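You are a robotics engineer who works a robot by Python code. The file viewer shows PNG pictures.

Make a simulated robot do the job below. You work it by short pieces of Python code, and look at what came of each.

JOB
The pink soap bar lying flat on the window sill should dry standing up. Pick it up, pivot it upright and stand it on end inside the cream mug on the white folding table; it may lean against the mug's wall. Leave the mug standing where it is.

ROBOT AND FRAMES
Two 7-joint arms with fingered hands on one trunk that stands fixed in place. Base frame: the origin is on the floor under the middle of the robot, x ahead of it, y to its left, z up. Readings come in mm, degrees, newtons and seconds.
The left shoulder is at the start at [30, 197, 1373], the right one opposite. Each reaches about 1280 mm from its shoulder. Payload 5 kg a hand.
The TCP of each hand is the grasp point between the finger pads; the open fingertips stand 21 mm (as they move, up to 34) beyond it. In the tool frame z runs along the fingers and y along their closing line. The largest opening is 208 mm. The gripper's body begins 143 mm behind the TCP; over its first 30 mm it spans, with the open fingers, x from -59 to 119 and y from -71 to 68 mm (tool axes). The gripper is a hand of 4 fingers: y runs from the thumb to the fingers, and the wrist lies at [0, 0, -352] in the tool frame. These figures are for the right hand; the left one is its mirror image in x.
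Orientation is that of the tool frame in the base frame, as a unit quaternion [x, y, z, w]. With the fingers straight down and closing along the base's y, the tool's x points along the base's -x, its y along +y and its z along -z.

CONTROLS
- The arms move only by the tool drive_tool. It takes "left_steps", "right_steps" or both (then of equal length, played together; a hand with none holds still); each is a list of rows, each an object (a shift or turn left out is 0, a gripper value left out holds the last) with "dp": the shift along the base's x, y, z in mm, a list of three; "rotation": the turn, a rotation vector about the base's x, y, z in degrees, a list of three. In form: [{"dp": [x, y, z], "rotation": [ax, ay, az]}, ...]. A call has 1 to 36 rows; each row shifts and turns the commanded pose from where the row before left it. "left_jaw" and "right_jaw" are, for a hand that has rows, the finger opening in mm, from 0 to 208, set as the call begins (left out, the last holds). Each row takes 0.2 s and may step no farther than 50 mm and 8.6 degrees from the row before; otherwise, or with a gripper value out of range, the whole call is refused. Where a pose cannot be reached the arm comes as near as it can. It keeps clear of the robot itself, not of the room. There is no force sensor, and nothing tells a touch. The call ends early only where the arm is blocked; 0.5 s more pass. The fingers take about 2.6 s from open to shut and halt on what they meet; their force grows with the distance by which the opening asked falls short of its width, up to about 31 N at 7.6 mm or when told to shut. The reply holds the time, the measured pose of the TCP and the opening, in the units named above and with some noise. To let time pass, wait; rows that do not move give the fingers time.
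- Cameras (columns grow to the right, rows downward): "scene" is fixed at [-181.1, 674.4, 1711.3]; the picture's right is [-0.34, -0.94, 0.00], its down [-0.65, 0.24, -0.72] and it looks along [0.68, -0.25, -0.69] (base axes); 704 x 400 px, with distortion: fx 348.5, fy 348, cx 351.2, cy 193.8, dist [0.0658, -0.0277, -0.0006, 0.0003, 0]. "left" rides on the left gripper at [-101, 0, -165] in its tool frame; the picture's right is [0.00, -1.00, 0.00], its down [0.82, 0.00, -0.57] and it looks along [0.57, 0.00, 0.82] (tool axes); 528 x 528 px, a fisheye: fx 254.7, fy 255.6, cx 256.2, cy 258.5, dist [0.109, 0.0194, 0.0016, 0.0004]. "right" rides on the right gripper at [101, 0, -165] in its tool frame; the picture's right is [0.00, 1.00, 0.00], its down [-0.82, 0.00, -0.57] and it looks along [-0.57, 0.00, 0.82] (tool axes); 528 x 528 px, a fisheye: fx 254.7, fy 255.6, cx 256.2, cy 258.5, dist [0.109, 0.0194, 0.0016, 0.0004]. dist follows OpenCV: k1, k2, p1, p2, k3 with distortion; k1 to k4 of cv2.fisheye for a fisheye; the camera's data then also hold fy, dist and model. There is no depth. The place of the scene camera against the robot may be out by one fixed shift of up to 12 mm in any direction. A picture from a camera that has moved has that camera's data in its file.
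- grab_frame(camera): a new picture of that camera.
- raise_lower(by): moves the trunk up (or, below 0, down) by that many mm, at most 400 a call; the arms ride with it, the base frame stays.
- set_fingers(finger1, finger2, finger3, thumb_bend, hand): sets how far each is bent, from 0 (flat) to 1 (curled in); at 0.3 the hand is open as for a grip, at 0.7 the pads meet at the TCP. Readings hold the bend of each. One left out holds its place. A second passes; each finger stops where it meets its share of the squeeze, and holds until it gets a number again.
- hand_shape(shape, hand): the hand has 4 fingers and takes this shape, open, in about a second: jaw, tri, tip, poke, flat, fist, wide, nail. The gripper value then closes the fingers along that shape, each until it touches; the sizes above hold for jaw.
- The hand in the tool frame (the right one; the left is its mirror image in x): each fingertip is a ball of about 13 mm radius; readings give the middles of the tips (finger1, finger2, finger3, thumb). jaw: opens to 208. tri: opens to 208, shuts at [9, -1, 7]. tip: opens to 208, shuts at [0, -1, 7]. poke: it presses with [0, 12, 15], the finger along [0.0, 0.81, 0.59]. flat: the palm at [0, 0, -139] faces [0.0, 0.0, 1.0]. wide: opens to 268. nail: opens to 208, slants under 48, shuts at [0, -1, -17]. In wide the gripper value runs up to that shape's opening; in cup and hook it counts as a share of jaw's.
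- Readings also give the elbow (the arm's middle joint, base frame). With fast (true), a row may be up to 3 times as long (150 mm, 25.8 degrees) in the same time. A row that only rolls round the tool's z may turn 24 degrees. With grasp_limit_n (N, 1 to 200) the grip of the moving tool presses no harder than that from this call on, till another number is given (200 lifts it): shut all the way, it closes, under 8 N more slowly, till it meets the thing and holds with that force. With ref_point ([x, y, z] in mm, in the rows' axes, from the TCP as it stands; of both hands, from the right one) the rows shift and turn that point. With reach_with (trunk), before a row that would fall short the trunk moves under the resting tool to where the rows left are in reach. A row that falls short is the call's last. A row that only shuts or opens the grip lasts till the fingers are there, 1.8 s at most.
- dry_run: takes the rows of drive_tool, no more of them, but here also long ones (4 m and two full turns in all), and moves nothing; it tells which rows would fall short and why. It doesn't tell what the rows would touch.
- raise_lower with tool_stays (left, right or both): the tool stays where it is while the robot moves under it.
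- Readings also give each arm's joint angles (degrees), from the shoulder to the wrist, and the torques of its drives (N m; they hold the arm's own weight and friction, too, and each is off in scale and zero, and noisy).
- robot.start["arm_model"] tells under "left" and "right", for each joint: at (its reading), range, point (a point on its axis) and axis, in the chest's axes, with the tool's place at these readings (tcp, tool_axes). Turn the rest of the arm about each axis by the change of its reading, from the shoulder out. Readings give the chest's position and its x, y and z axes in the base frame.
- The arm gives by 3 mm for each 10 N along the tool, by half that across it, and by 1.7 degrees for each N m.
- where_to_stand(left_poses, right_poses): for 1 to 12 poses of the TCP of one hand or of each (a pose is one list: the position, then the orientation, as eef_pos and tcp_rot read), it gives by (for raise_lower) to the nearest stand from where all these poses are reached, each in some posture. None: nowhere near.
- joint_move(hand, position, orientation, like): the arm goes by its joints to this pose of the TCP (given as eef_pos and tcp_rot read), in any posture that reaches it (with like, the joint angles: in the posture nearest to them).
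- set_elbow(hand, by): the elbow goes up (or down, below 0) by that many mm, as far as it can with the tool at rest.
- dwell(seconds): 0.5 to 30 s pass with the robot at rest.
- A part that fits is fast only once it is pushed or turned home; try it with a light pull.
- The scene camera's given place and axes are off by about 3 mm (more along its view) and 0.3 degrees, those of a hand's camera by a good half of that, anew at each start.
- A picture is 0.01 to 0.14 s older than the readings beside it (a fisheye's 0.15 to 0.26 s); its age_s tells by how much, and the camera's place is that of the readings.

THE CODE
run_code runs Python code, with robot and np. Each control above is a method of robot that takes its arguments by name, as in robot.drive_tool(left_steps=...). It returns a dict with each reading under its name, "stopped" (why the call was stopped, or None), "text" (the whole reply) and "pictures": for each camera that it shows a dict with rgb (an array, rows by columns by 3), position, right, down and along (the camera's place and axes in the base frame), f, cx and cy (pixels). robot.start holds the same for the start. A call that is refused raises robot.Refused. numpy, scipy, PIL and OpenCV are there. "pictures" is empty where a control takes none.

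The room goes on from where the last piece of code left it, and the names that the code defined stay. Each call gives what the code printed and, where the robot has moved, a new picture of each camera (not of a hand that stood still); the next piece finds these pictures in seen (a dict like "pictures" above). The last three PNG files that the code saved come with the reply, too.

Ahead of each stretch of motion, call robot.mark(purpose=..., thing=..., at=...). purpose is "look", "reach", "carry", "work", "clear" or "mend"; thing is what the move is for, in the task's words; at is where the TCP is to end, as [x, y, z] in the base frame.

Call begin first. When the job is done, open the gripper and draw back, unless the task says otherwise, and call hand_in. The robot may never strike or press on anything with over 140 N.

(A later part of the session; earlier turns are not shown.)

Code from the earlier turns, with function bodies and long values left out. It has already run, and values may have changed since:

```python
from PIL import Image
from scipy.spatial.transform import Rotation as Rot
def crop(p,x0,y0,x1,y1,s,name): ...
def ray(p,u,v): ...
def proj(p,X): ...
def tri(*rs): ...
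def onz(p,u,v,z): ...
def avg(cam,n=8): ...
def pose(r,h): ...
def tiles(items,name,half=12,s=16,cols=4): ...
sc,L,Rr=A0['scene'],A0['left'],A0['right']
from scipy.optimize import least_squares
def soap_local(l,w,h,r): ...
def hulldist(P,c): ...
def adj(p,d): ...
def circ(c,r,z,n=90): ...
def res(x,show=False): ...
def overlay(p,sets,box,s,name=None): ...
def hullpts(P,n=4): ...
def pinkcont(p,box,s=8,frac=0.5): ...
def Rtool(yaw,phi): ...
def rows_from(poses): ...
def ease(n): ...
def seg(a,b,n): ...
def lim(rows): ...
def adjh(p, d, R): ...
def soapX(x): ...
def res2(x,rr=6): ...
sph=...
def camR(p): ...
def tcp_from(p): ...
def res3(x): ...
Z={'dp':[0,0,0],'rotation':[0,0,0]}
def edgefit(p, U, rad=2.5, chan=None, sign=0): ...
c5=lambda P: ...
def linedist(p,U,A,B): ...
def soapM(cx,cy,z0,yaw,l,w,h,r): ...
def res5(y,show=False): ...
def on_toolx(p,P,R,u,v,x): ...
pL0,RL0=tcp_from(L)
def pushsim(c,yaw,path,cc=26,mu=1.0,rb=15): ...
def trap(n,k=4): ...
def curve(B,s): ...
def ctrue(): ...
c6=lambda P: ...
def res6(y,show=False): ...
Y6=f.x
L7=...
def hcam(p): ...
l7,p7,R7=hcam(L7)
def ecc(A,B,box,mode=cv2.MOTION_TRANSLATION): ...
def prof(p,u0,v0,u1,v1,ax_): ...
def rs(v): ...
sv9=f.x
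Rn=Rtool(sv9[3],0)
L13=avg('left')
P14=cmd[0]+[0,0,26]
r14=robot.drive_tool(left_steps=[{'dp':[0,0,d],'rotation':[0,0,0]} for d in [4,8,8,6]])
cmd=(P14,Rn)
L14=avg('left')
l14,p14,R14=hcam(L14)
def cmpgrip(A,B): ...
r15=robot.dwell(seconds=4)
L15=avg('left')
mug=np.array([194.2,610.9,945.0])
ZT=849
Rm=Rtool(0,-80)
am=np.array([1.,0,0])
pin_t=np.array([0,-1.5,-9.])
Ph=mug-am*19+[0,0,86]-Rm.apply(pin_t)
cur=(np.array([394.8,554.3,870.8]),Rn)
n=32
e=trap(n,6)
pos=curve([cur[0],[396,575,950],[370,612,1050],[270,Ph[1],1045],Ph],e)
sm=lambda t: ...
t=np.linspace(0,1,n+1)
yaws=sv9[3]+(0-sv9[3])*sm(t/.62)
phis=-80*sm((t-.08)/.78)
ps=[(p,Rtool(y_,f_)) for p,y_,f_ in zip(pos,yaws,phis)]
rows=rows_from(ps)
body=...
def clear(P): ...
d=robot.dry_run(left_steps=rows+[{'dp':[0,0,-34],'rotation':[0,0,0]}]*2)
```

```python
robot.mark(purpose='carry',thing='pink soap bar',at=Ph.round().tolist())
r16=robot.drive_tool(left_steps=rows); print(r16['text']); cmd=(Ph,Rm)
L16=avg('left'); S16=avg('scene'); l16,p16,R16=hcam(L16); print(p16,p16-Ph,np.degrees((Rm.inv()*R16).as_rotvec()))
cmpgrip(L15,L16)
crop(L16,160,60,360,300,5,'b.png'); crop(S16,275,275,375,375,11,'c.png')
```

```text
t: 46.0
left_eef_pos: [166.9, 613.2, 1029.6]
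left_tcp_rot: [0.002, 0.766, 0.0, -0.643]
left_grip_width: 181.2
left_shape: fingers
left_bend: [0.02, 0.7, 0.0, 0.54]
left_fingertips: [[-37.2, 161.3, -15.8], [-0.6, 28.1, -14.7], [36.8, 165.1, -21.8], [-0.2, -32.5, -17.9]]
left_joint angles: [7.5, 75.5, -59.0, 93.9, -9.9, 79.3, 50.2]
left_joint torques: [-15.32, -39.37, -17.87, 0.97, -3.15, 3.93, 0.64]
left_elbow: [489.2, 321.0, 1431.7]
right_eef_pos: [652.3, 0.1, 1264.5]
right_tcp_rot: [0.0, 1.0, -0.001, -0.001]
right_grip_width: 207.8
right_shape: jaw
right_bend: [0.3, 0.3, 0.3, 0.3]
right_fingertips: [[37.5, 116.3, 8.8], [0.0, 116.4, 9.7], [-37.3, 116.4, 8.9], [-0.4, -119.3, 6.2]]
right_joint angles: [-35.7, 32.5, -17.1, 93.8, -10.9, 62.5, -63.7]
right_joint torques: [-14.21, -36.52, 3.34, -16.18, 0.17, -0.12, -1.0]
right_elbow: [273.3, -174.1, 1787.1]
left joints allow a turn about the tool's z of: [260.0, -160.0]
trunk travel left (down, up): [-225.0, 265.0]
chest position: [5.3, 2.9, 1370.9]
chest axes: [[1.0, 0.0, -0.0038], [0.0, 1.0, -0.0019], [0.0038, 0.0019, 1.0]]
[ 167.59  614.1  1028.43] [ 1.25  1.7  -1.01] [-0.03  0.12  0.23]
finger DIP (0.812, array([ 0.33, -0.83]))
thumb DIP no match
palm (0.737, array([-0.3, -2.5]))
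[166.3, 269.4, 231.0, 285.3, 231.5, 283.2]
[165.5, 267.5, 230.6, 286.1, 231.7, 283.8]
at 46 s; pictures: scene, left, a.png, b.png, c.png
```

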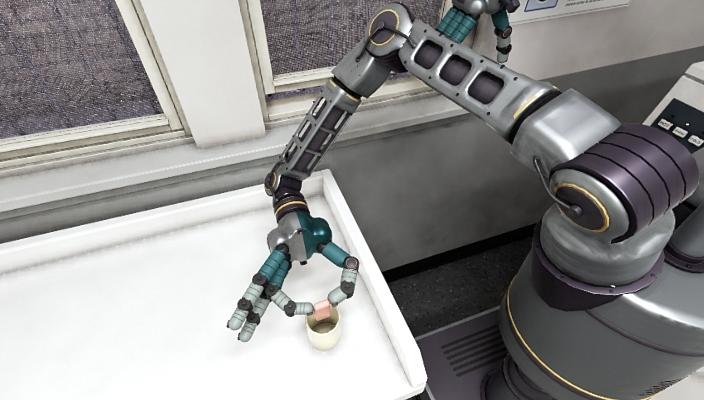

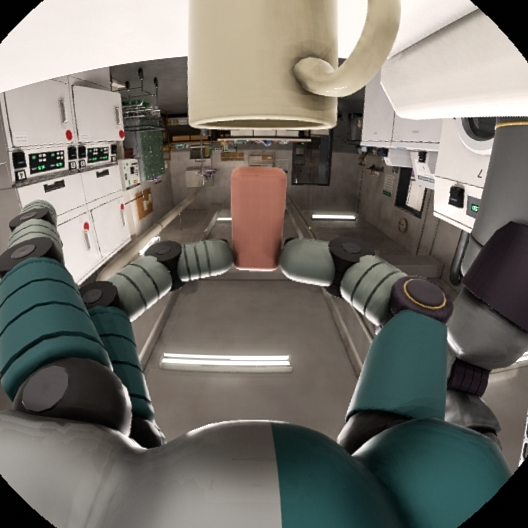

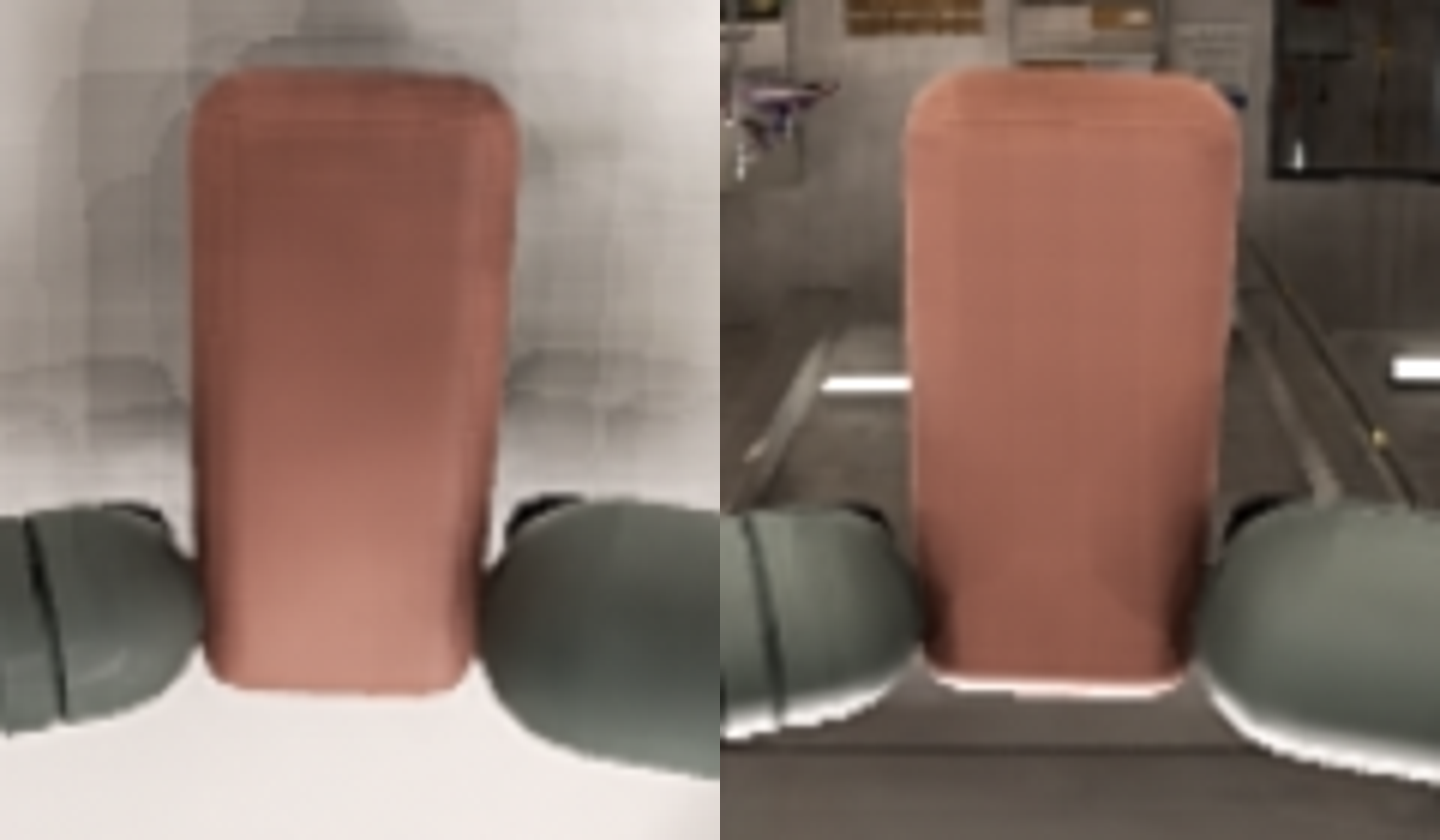

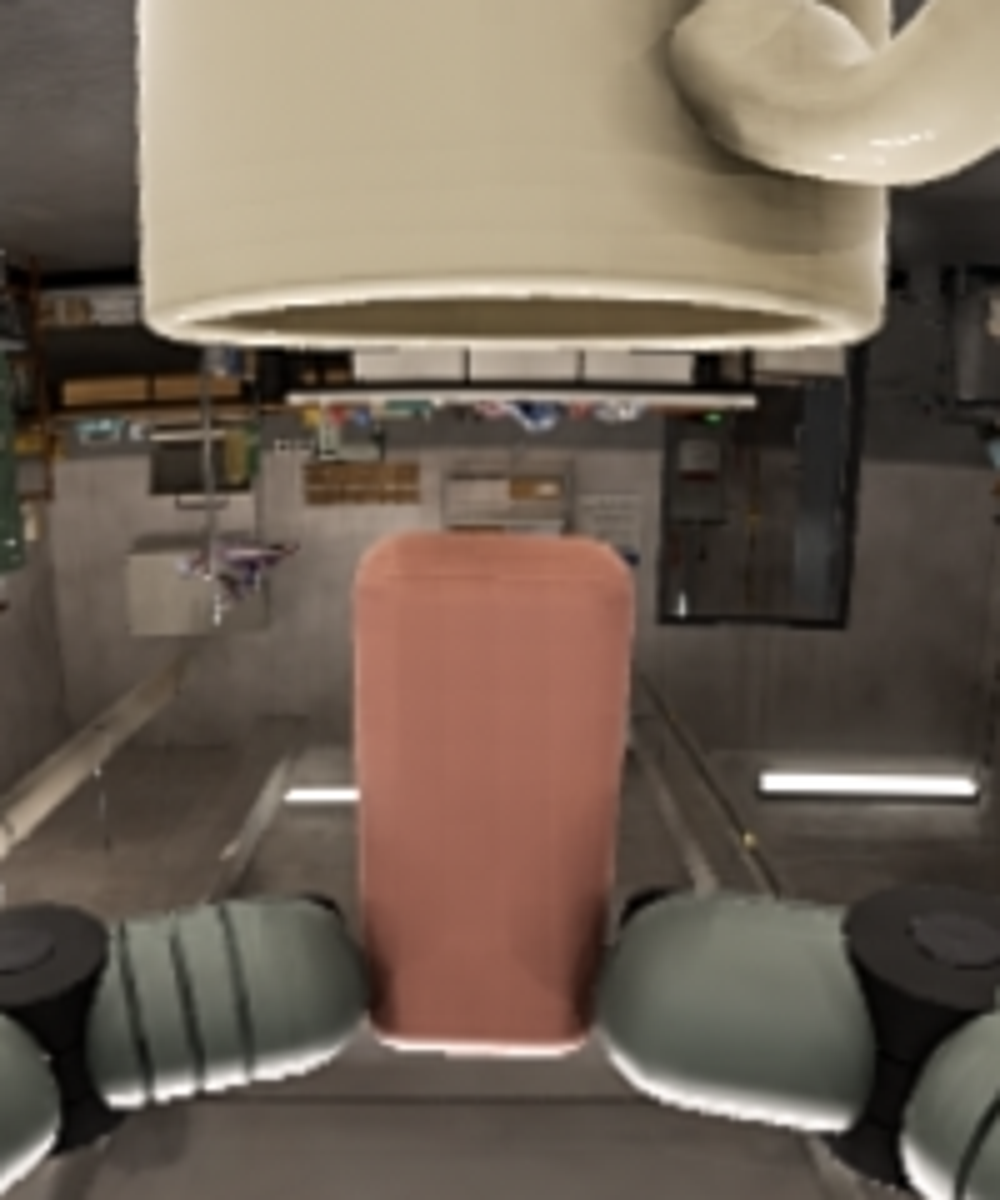

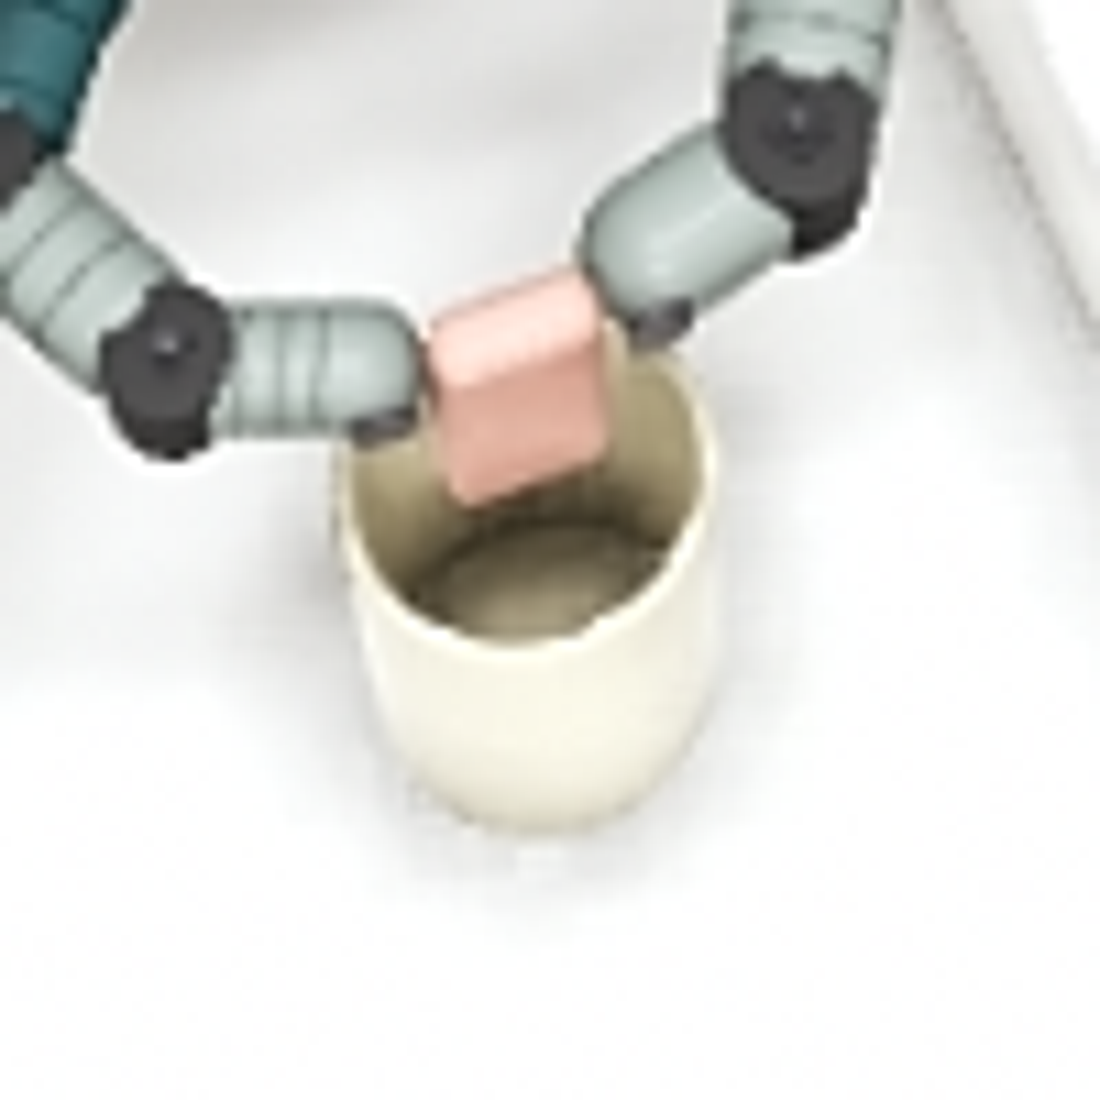

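```python
cb=lambda P:np.array(P)/5-.5+[160,60]
cL16=cb([[355,590],[366,556],[400,534],[490,535],[590,539],[622,556],[633,595],[626,740],[612,880],[592,1030],[560,1051],[480,1051],[400,1047],[372,1030],[361,880],[357,740]])
rim16=cb([[146,315],[160,335],[200,344],[350,347],[520,348],[700,349],[830,347],[872,336],[886,315],[141,200],[138,60],[889,220]])
in16=cb([[188,326],[350,304],[520,298],[700,307],[832,329],[520,337]])
cc=lambda P:np.array(P)/11-.5+[275,275]
cS16=cc([[430,330],[450,312],[510,288],[565,266],[590,285],[606,370],[608,435],[595,455],[530,483],[470,505],[452,490],[440,420]])
mS16=cc([[347,460],[362,540],[410,610],[500,644],[580,625],[660,565],[700,470],[688,400]])
tipS=cc([[361,366],[642,264]])
def softdist(P,c): return hulldist(P,c)
def r16f(v,show=False):
    l=adj(l16,v[0:6]); s=adj(adj(S16,Y6[:6]),np.r_[v[6:9],0,0,0])
    m=v[9:12]; Rs=Rot.from_rotvec(np.radians(v[15:18]))*Rm*Rot.from_matrix(np.array([[-1,0,0],[0,1,0],[0,0,-1.]]))
    X=Rs.apply(soap_local(73.2,33.8,16,5.7))+v[12:15]
    lip=np.vstack([circ(m,37.8+1.8*np.cos(b),m[2]-1.8+1.8*np.sin(b),60) for b in [0,.5,1,1.57]]+[circ(m,39.4,m[2]-70,60)])
    T=p16+R16.apply(np.array(r16['left_fingertips']))
    out=[v[0:3]/1.0,v[3:6]/.15,v[6:9]/1.5,(m-mug)/[1.3,1.3,1.6],hulldist(proj(l,X),cL16)/.6,hulldist(proj(s,X),cS16)/.5,hulldist(proj(l,lip),rim16)/.6,hulldist(proj(s,circ(m,35.95,m[2])),mS16)/.5]
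    out+=[(hulldist(proj(l,circ(m,36.3,m[2]-.3)),in16[[0,4]]))/2]
    if show:
        print([round(float(np.sqrt(np.mean(np.square(o)))),2) for o in out]); return l,s,m,Rs,X,lip,T
    return np.concatenate(out)
v0=np.r_[np.zeros(9),mug,p16+R16.apply([-25,-1.5,-9]),0,0,0]
f=least_squares(r16f,v0); V=f.x; sd=np.sqrt(np.diag(np.linalg.inv(f.jac.T@f.jac))); l,s,m,Rs,X,lip,T=r16f(V,True)
print('cams',V[:9]); print('mug',m,'soap',V[12:15],'rot',V[15:18],sd[9:18]); print('axis',Rs.apply([1,0,0]),'lean',np.degrees(np.arccos(-Rs.apply([1,0,0])[2])))
top=V[12:15]+Rs.apply([-31,0,0]); bot=V[12:15]+Rs.apply([31,0,0]); print('top core',top-m,'bottom core',bot-m,'lowest',X[:,2].min()-m[2]); print('tips',T+V[:3]-m)
print('tips in soap',Rs.inv().apply(T+V[:3]-V[12:15]))
overlay(l,[(hullpts(proj(l,X)),'blue'),(hullpts(proj(l,lip)),'blue')]+[(hullpts(proj(l16,T[i]+rr*sph)),'red') for i,rr in [(1,13),(3,15)]],(170,90,350,300),6,'a.png')
overlay(s,[(hullpts(proj(s,X)),'blue'),(proj(s,circ(m,35.95,m[2])),'blue')]+[(hullpts(proj(s,T[i]+V[:3]+rr*sph)),'red') for i,rr in [(1,13),(3,15)]],(290,285,360,355),14,'b.png')
```

```text
[0.9, 0.27, 0.64, 0.62, 0.66, 0.56, 0.48, 0.84, 0.42]
cams [-1.53  0.24 -0.22  0.02  0.07  0.    1.63 -0.18  0.26]
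mug [195.55 610.64 945.27] soap [ 181.48  613.12 1005.16] rot [-1.5   0.43  1.1 ] [0.77 0.73 0.86 0.89 0.76 0.89 0.47 0.65 1.64]
axis [ 0.17 -0.02 -0.99] lean 9.66724116011133
top core [-19.23   3.18  90.45] bottom core [-8.92  1.78 29.33] lowest 23.075954651251777
tips [[ -7.35 164.84  48.36]
 [-14.86  31.79  84.75]
 [-14.12 168.94 122.28]
 [-11.85 -28.81  85.94]]
tips in soap [[  8.83 162.45   8.51]
 [-25.3   28.66   4.03]
 [-65.26 164.74  14.18]
 [-24.6  -32.     5.78]]
at 46 s; pictures: a.png, b.png
```

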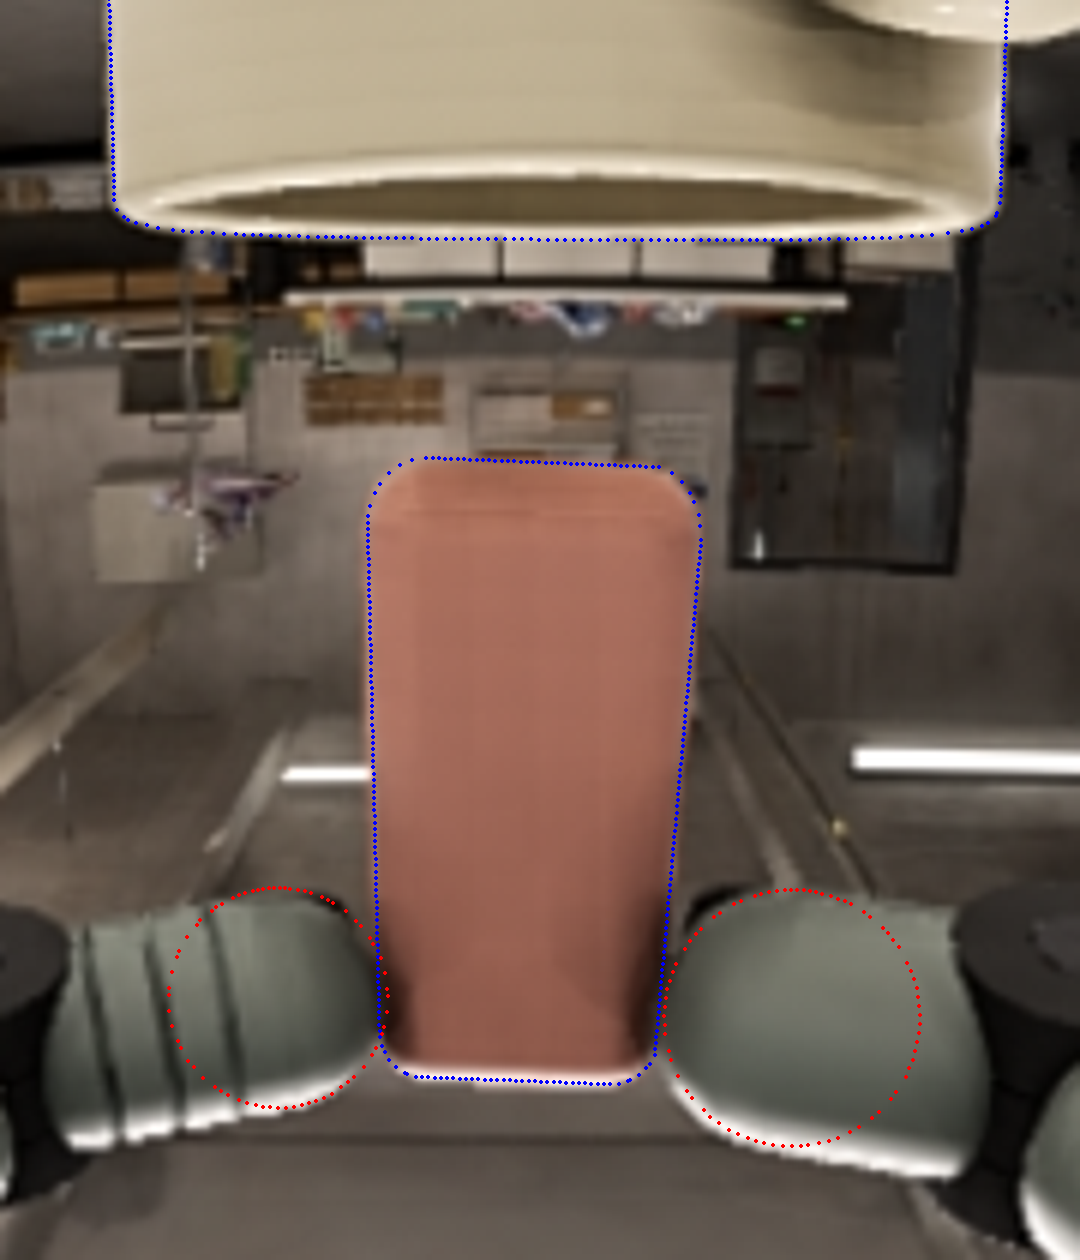

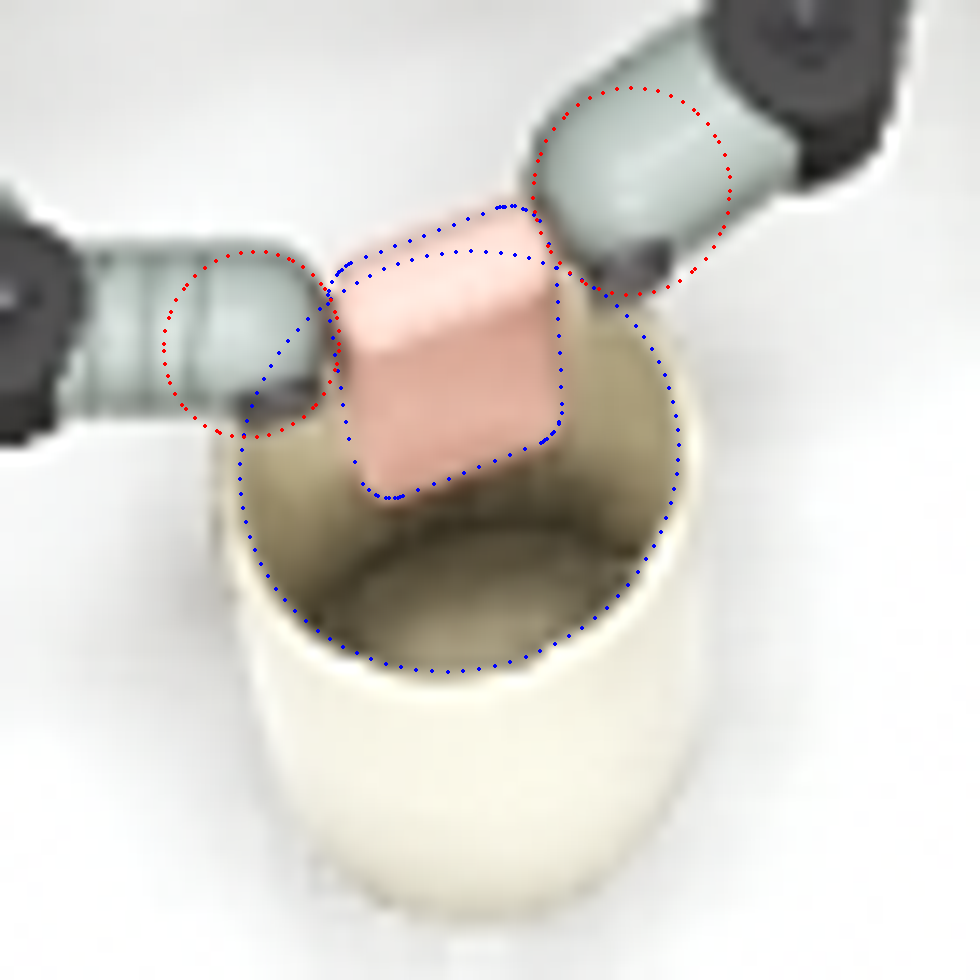

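```python
Pd=cmd[0]+[-0.8,-2.5,-67.5]
rows=rows_from(seg(cmd,(Pd,Rm),10)); d=robot.dry_run(left_steps=rows); print(d['text'])
if 'every row is in reach' in d['text']:
    robot.mark(purpose='carry',thing='pink soap bar',at=Pd.round().tolist())
    r17=robot.drive_tool(left_steps=rows); print(r17['text']); cmd=(Pd,Rm)
    L17=avg('left'); S17=avg('scene'); l17,p17,R17=hcam(L17); print(p17,p17-p16,np.degrees((Rm.inv()*R17).as_rotvec()))
    crop(L17,150,170,370,310,7,'a.png'); crop(S17,285,285,365,365,13,'b.png')
```

```text
every row is in reach
left fingertips at the last pose, as now bent (base frame): [[189.0, 771.0, 928.0], [181.0, 638.0, 964.0], [181.0, 775.0, 1002.0], [184.0, 578.0, 965.0]]
t: 48.3
left_eef_pos: [165.7, 611.9, 961.2]
left_tcp_rot: [0.002, 0.765, 0.0, -0.644]
left_grip_width: 181.2
left_shape: fingers
left_bend: [0.02, 0.7, 0.0, 0.54]
left_fingertips: [[-37.2, 161.3, -15.8], [-0.6, 28.1, -14.7], [36.8, 165.1, -21.8], [-0.2, -32.5, -17.9]]
left_joint angles: [11.4, 81.0, -56.1, 88.5, -7.7, 78.9, 52.4]
left_joint torques: [-14.68, -40.87, -16.2, 1.64, -2.8, 4.01, 0.56]
left_elbow: [490.9, 338.0, 1375.6]
right_eef_pos: [652.3, -0.1, 1264.6]
right_tcp_rot: [0.0, 1.0, -0.001, -0.001]
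right_grip_width: 207.8
right_shape: jaw
right_bend: [0.3, 0.3, 0.3, 0.3]
right_fingertips: [[37.5, 116.3, 8.8], [0.0, 116.4, 9.7], [-37.3, 116.4, 8.9], [-0.4, -119.3, 6.2]]
right_joint angles: [-35.7, 32.4, -17.1, 93.8, -10.9, 62.5, -63.7]
right_joint torques: [-13.74, -36.5, 1.36, -16.06, 0.49, -0.19, -0.95]
right_elbow: [271.1, -176.9, 1781.9]
left joints allow a turn about the tool's z of: [270.0, -160.0]
trunk travel left (down, up): [-225.0, 265.0]
chest position: [5.3, 2.8, 1370.9]
chest axes: [[1.0, 0.0, -0.0038], [0.0, 1.0, -0.0018], [0.0038, 0.0018, 1.0]]
[166.71 611.59 961.43] [ -0.88  -2.51 -67.  ] [-0.03  0.22  0.29]
at 48 s; pictures: scene, left, a.png, b.png
```

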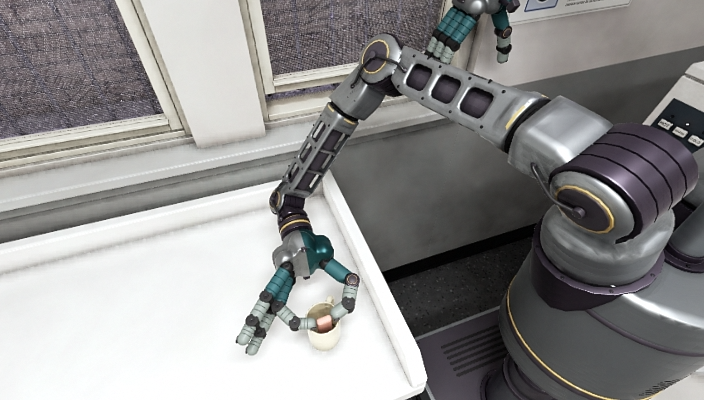

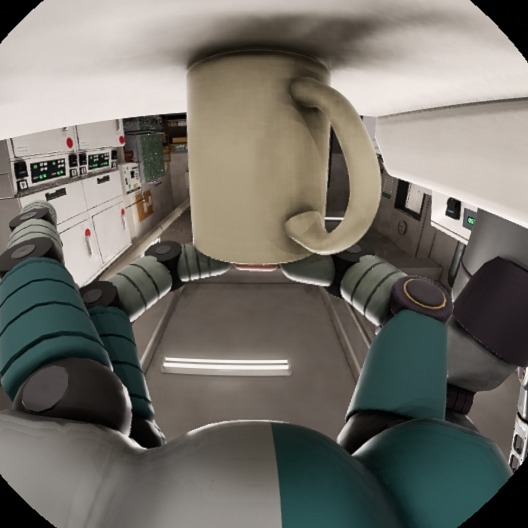

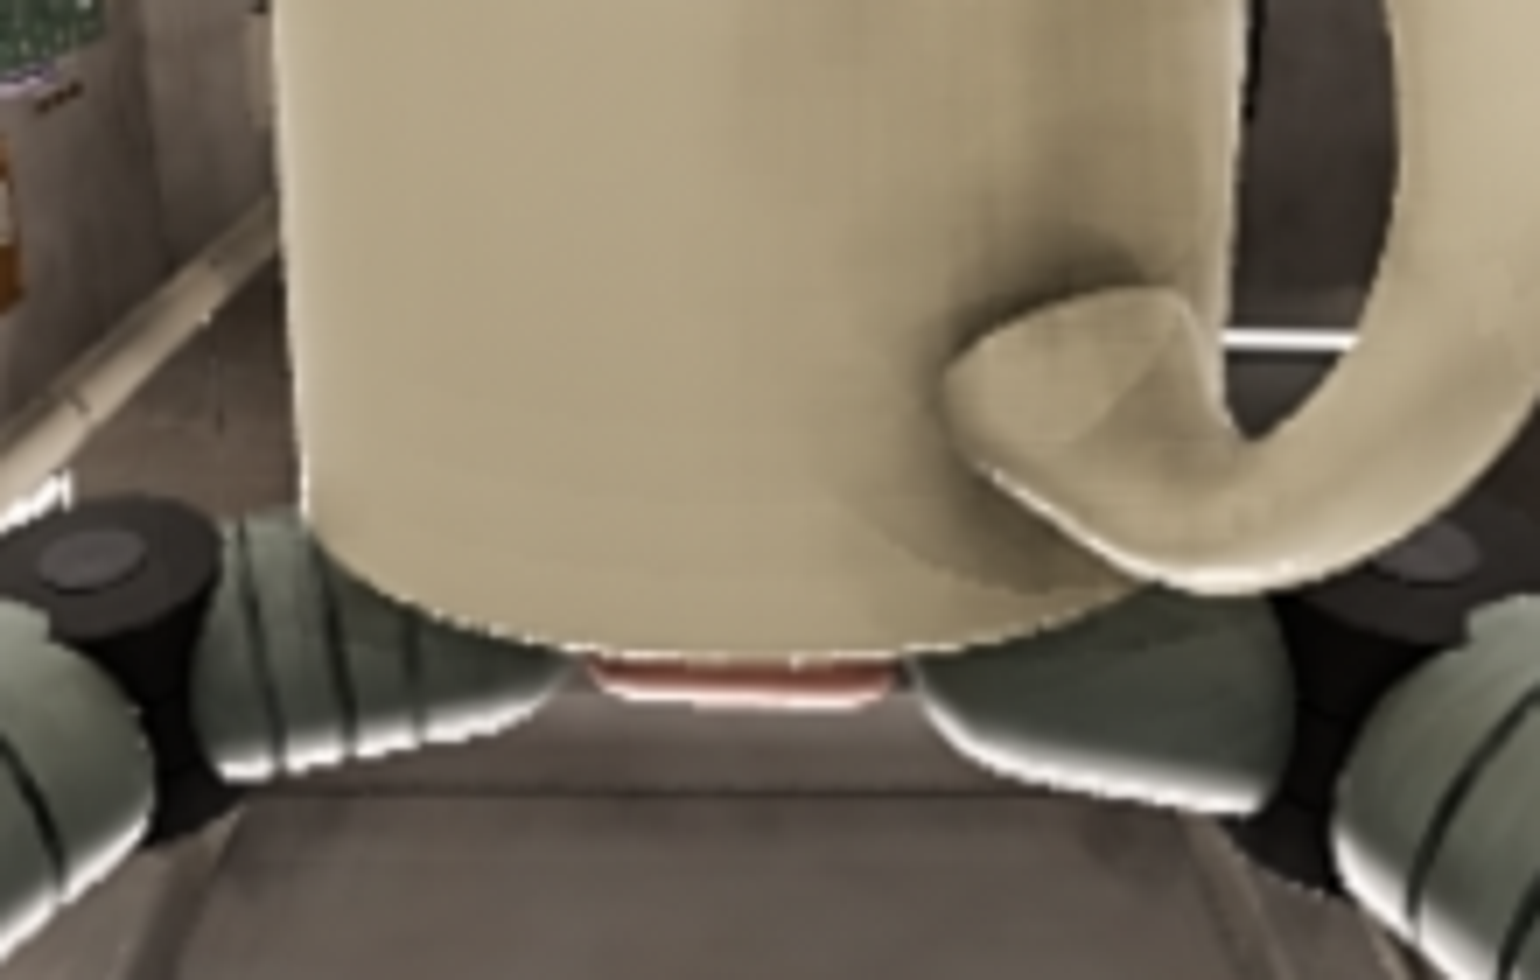

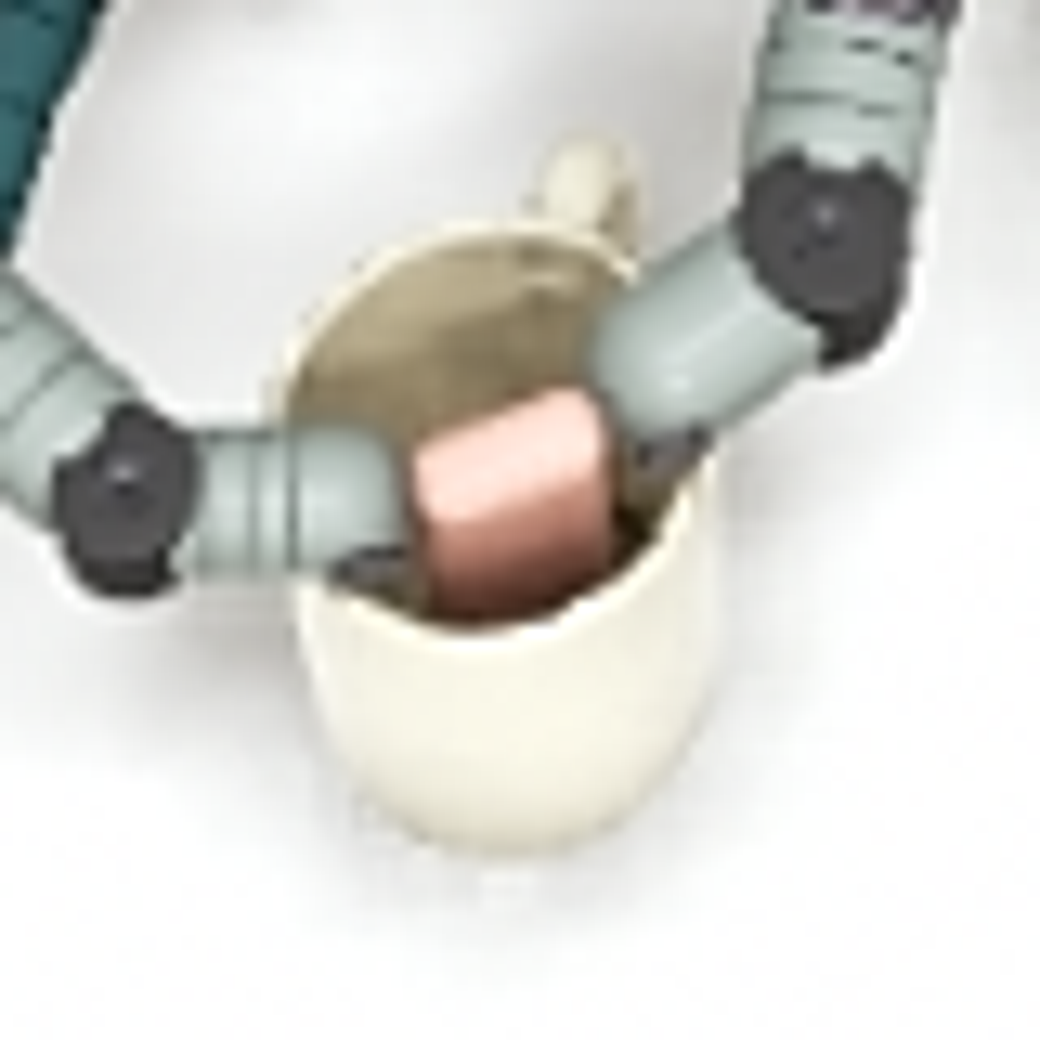

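```python
robot.mark(purpose='clear',thing='pink soap bar',at=Pd.round().tolist())
r18=robot.hand_shape(shape='nail',hand='left'); print(r18['text'])
L18=avg('left'); S18=avg('scene')
crop(S18,285,285,365,365,13,'b.png')
print('mug shift in hand picture',ecc(L17,L18,(180,45,385,120)))
```

```text
t: 49.2
left_eef_pos: [165.9, 612.0, 961.5]
left_tcp_rot: [0.002, 0.766, -0.001, -0.643]
left_grip_width: 43.3
left_shape: nail
left_bend: [0.02, 0.67, 0.0, 0.52]
left_fingertips: [[-36.7, 160.8, -16.6], [0.0, 32.5, -14.4], [36.8, 165.1, -21.8], [-0.3, -36.4, -17.4]]
left_joint angles: [11.3, 80.9, -56.1, 88.5, -7.7, 78.8, 52.4]
left_joint torques: [-15.2, -41.08, -16.02, 1.55, -2.72, 3.91, 0.5]
left_elbow: [491.7, 337.6, 1377.4]
right_eef_pos: [652.3, 0.0, 1264.5]
right_tcp_rot: [0.0, 1.0, -0.001, -0.001]
right_grip_width: 207.8
right_shape: jaw
right_bend: [0.3, 0.3, 0.3, 0.3]
right_fingertips: [[37.5, 116.3, 8.8], [0.0, 116.4, 9.7], [-37.3, 116.4, 8.9], [-0.4, -119.3, 6.2]]
right_joint angles: [-35.7, 32.5, -17.1, 93.8, -10.9, 62.5, -63.7]
right_joint torques: [-15.46, -35.95, 1.84, -16.42, 0.31, -0.1, -1.0]
right_elbow: [271.1, -176.9, 1781.9]
trunk travel left (down, up): [-225.0, 265.0]
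chest position: [5.3, 2.8, 1370.9]
chest axes: [[1.0, 0.0, -0.0038], [0.0, 1.0, -0.0018], [0.0038, 0.0018, 1.0]]
mug shift in hand picture (0.994, array([0.81, 0.67]))
at 51 s; pictures: scene, left, b.png
```

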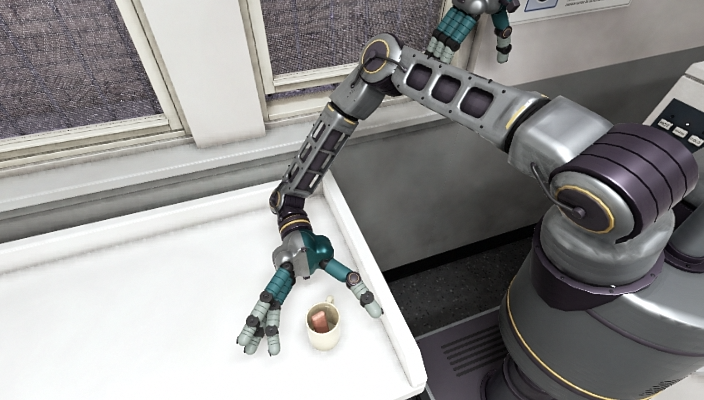

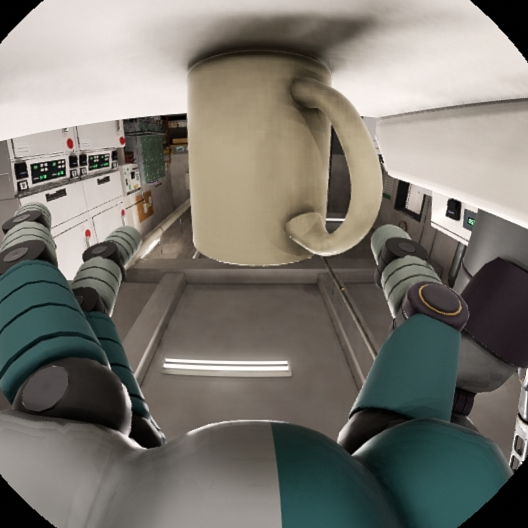

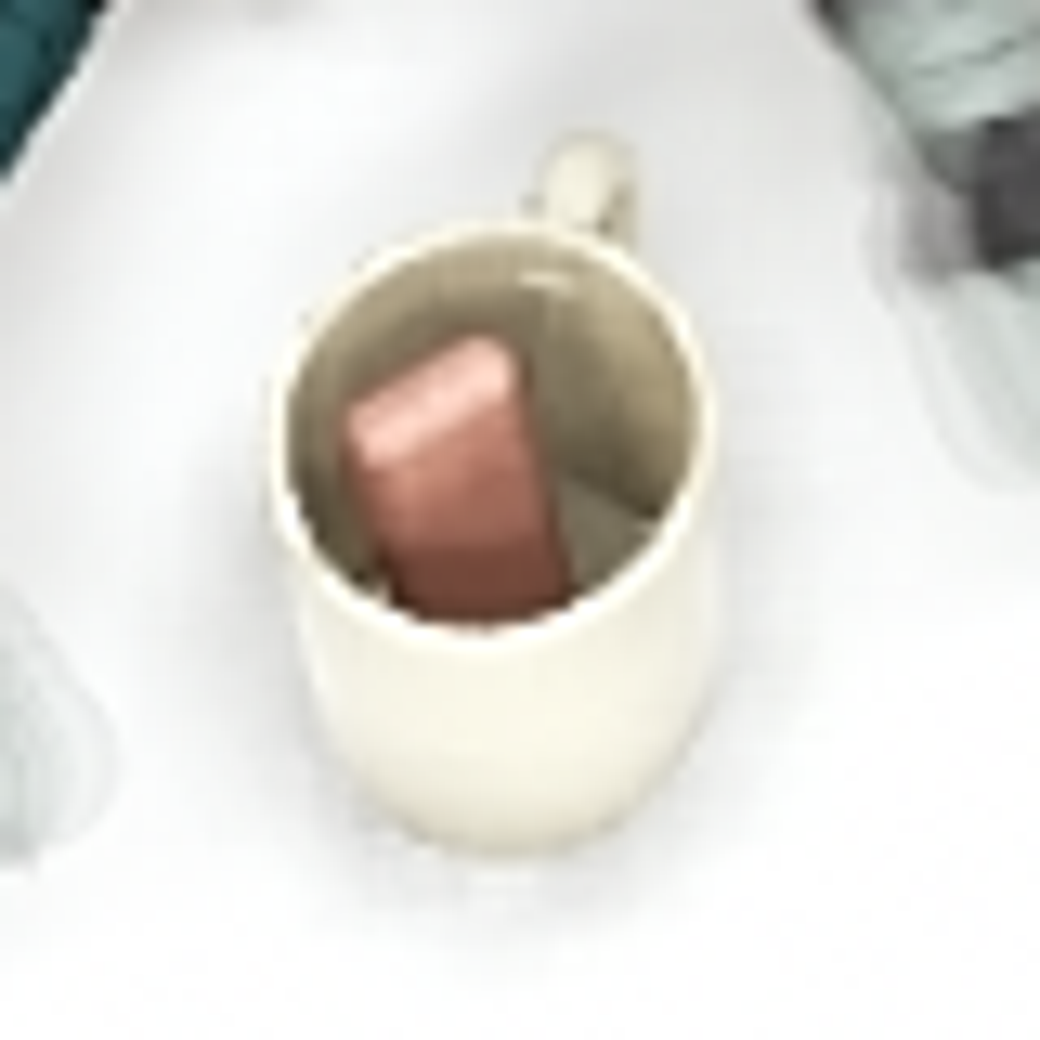

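```python
S19=avg('scene',10); crop(S19,300,295,346,341,22,'b.png')
s19=adj(adj(S19,Y6[:6]),np.r_[V[6:9],0,0,0])
cb2=lambda P:np.array(P)/13-.5+[285,285]
cS19=cb2([[345,430],[360,398],[420,365],[480,335],[512,350],[527,410],[548,500],[570,590],[395,600],[370,530],[352,470]])
m=V[9:12]
def soapR(v): return Rot.from_euler('ZYX',[v[3],v[4],v[5]],degrees=True)*Rot.from_euler('y',90,degrees=True)
def r19(v,zf):
    X=soapR(v).apply(soap_local(73.2,33.8,16,5.7))+v[:3]
    return np.r_[hulldist(proj(s19,X),cS19)/.4,(X[:,2].min()-zf)/.5,(np.hypot(X[:,0]-m[0],X[:,1]-m[1])[X[:,2]>v[2]].max()-35.7)/.7]
for zf in [854,858,862]:
    f=least_squares(r19,[200,612,895,0,20,0],args=(zf,)); v=f.x; axs=soapR(v).apply([-1,0,0])
    print(zf,round(f.cost,1),v[:3]-m,v[3:],'axis',axs,'lean',np.degrees(np.arccos(abs(axs[2]))).round(1),'bottom',v[:3]-axs*31-m)
    if zf==858: v19=v.copy()
X=soapR(v19).apply(soap_local(73.2,33.8,16,5.7))+v19[:3]
overlay(s19,[(hullpts(proj(s19,X)),'blue'),(proj(s19,circ(m,35.95,m[2])),'lime')],(300,295,346,341),22,'a.png')
```

```text
854 1.3 [  5.66   5.78 -56.81] [31.51 33.03 17.72] axis [0.6  0.01 0.8 ] lean 37.0 bottom [-13.     5.41 -81.57]
858 1.5 [  3.23   5.96 -54.13] [37.   37.17 23.89] axis [0.68 0.01 0.73] lean 43.2 bottom [-18.01   5.68 -76.71]
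862 2.2 [  1.32   6.08 -51.61] [41.66 40.75 29.67] axis [0.75 0.01 0.66] lean 48.8 bottom [-22.02   5.87 -72.01]
at 51 s; pictures: b.png, a.png
```

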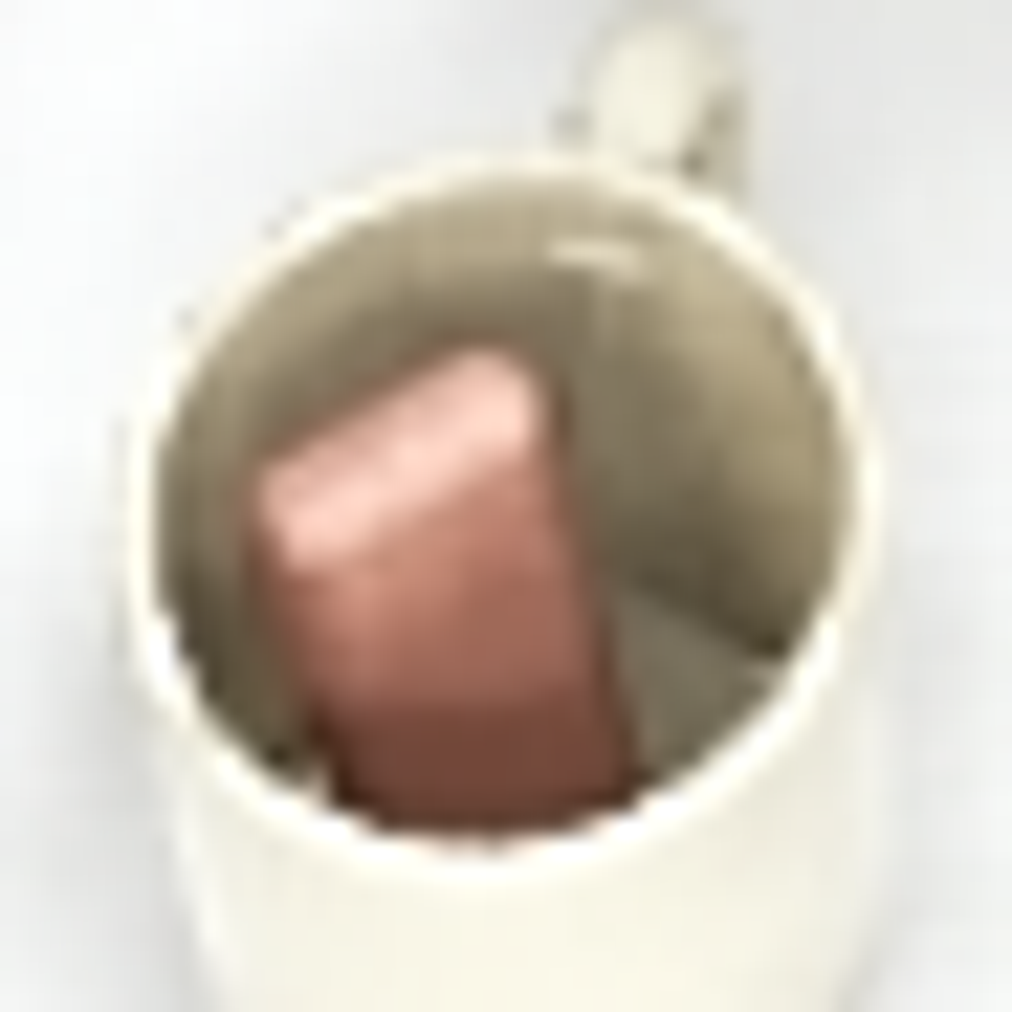

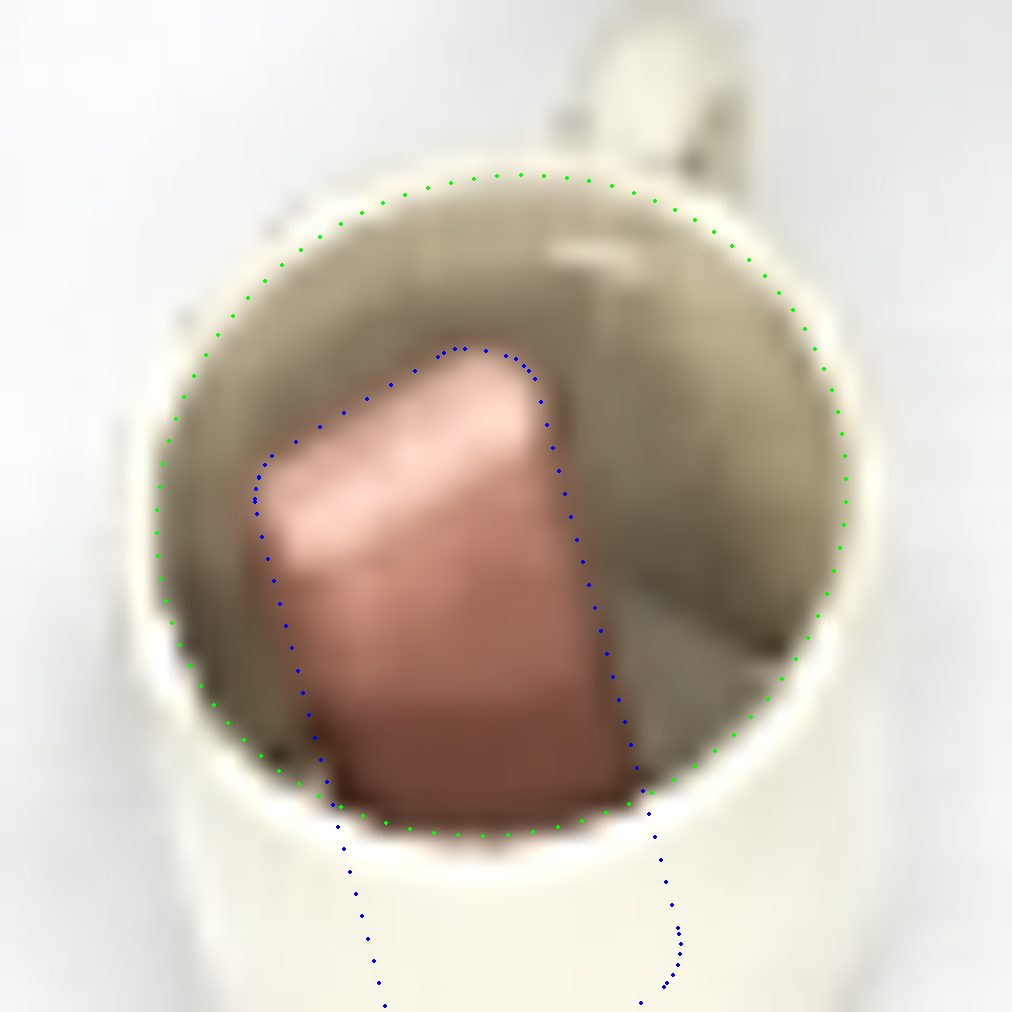

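```python
print('finger1 DIP open',on_toolx(L,pL0,RL0,78,201,-37-16),'PIP',on_toolx(L,pL0,RL0,49,240,-37-18))
dd=robot.dry_run(left_steps=[Z]); print(dd['text'])
f2=np.array([0,116.7,7.8])
Rp=Rtool(0,8); ballh=m+[22,5,62]; Pp=ballh-Rp.apply(f2); print(Pp)
cur=(np.array([165.9,611.8,961.4]),Rm); n=18; e=trap(n,4)
pos=curve([cur[0],cur[0]+[10,0,70],[Pp[0],Pp[1]+40,1045],Pp],e)
ph=-80+88*np.r_[0,trap(n-1,4)]
ps=[(p,Rtool(0,f_)) for p,f_ in zip(pos,ph)]; rows=rows_from(ps); print(lim(rows))
hb=np.vstack([body[:20],[[x,y,z] for x,y,z in [(-37,162,-5),(37,162,-5),(-50,162,-18),(0,117,21),(-13,117,8),(0,104,8),(0,-120,21),(-15,-120,6),(-20,-106,-30),(-25,-88,-80),(0,0,-139),(-50,0,-139)]]])
for (p,R),f_ in list(zip(ps,ph))[::2]: print(p.round(),round(f_),clear(p+R.apply(hb)))
ext=[(Pp,Rp),(Pp-[0,0,73],Rp),(m+[-10,5,-4]-Rtool(0,-38).apply(f2),Rtool(0,-38))]
d=robot.dry_run(left_steps=rows+rows_from(ext)); print(d['text'])
```

```text
finger1 DIP open [-53.   104.1  -37.14] PIP [-55.    86.57 -84.75]
every row is in reach
left fingertips at the last pose, as now bent (base frame): [[192.0, 774.0, 928.0], [157.0, 725.0, 960.0], [180.0, 774.0, 1002.0], [160.0, 492.0, 961.0]]
[ 216.46  498.94 1015.  ]
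(np.float64(11.064825187471772), np.float64(6.285714285714297))
[166. 612. 961.] -80 [18, 34, 101, 63, 37]
[167. 611. 970.] -78 [31, 39, 111, 66, 42]
[172. 608. 988.] -71 [73, 51, 167, 76, 64]
[ 179.  598. 1006.] -58 [124, 64, 267, 78, 95]
[ 188.  583. 1020.] -45 [147, 77, 297, 77, 119]
[ 198.  564. 1028.] -33 [160, 82, 331, 71, 115]
[ 206.  544. 1030.] -20 [161, 83, 360, 66, 101]
[ 213.  523. 1027.] -8 [157, 82, 393, 61, 82]
[ 216.  506. 1020.] 3 [149, 82, 422, 53, 65]
[ 216.  499. 1015.] 8 [145, 82, 423, 49, 57]
left hand would fall short: row 17, 18, 19 (row 17: joint 4 at its end (1 is at the shoulder); short by 6.0 mm and 3.0 degrees; another posture of the arm reaches the last pose; with reach_with the robot looks for a place from which the rows are in reach)
left fingertips at the last pose, as now bent (base frame): [[232.0, 661.0, 940.0], [185.0, 612.0, 941.0], [174.0, 661.0, 986.0], [186.0, 379.0, 943.0]]
at 51 s; pictures: scene
```

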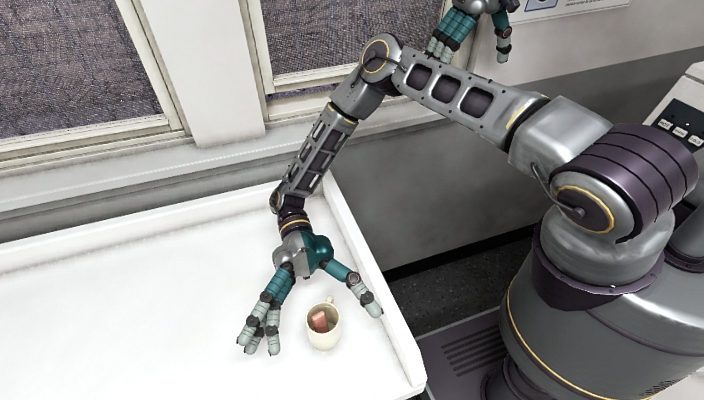

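```python
print('finger2 DIP at 150',on_toolx(L7,p7,R7,113,247,-16))
f2=np.array([0.4,87,9])
Rp=Rtool(0,4); ballh=m+[21,5,50]; Pp=ballh-Rp.apply(f2); print(Pp)
n=17; e=trap(n,4)
pos=curve([cur[0],cur[0]+[10,0,65],[Pp[0],Pp[1]+30,1035],Pp],e)
ph=-80+84*np.r_[0,trap(n-1,4)]
ps=[(p,Rtool(0,f_)) for p,f_ in zip(pos,ph)]; rows=rows_from(ps); print(lim(rows))
hb=np.vstack([body[:20],[[x,y,z] for x,y,z in [(-37,162,-5),(37,162,-5),(-50,162,-18),(0,87,22),(-13,87,9),(0,74,9),(0,-91,22),(-15,-91,6),(0,-76,6),(-20,-88,-30),(-25,-88,-80),(0,0,-139),(-50,0,-139)]]])
print([min(clear(p+R.apply(hb))) for p,R in ps])
ext=[(Pp,Rp),(Pp-[0,0,61],Rp),(m+[-10,5,-4]-Rtool(0,-40).apply(f2),Rtool(0,-40))]
d=robot.dry_run(left_steps=rows+rows_from(ext)); print(d['text'])
if 'every row is in reach' in d['text']:
    robot.mark(purpose='mend',thing='pink soap bar',at=Pp.round().tolist())
    r20=robot.drive_tool(left_steps=rows,left_jaw=150); print(r20['text']); cmd=(Pp,Rp)
    L20=avg('left'); S20=avg('scene'); l20,p20,R20=hcam(L20); print(p20,p20-Pp,np.degrees((Rp.inv()*R20).as_rotvec()))
    u,v=proj(l20,m+[0,0,-25])[0].round().astype(int); print(u,v); B20=(u-60,v-65,u+60,v+55)
    crop(L20,*B20,10,'a.png'); crop(S20,285,270,365,360,12,'b.png')
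```

```text
finger2 DIP at 150 [-16.    96.13 -28.91]
[ 216.32  528.64 1004.28]
(np.float64(9.868017220603623), np.float64(6.461538461538477))
[18, 20, 30, 47, 53, 55, 56, 58, 59, 59, 57, 56, 54, 51, 46, 42, 39, 37]
every row is in reach
left fingertips at the last pose, as now bent (base frame): [[233.0, 691.0, 939.0], [186.0, 642.0, 942.0], [177.0, 691.0, 988.0], [187.0, 409.0, 944.0]]
t: 54.6
left_eef_pos: [216.5, 528.0, 1005.2]
left_tcp_rot: [0.002, 0.999, 0.002, 0.033]
left_grip_width: 151.0
left_shape: nail
left_bend: [0.0, 0.41, 0.0, 0.41]
left_fingertips: [[-37.3, 164.1, -19.9], [0.1, 87.5, 7.5], [37.6, 163.4, -19.7], [0.4, -90.8, 5.5]]
left_joint angles: [23.3, 9.7, -41.8, 144.5, 7.7, 8.2, 18.1]
left_joint torques: [-5.59, -20.04, 1.28, -5.01, 0.46, -0.42, 0.26]
left_elbow: [120.5, 424.1, 1785.1]
right_eef_pos: [652.0, 0.1, 1264.6]
right_tcp_rot: [0.0, 1.0, -0.001, -0.001]
right_grip_width: 207.8
right_shape: jaw
right_bend: [0.3, 0.3, 0.3, 0.3]
right_fingertips: [[37.5, 116.3, 8.8], [0.0, 116.4, 9.7], [-37.3, 116.4, 8.9], [-0.4, -119.3, 6.2]]
right_joint angles: [-35.6, 32.7, -17.1, 93.4, -10.8, 62.7, -63.9]
right_joint torques: [-14.7, -36.46, 2.18, -15.32, 0.19, -0.19, -0.73]
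right_elbow: [276.3, -178.4, 1784.2]
left joints allow a turn about the tool's z of: [270.0, -220.0]
trunk travel left (down, up): [-225.0, 265.0]
chest position: [2.5, 3.0, 1370.0]
chest axes: [[1.0, -0.0001, -0.0024], [0.0001, 1.0, -0.0018], [0.0024, 0.0018, 1.0]]
[ 216.66  528.09 1004.32] [ 0.34 -0.55  0.04] [-0.18  0.18  0.32]
181 227
at 55 s; pictures: scene, left, a.png, b.png
```

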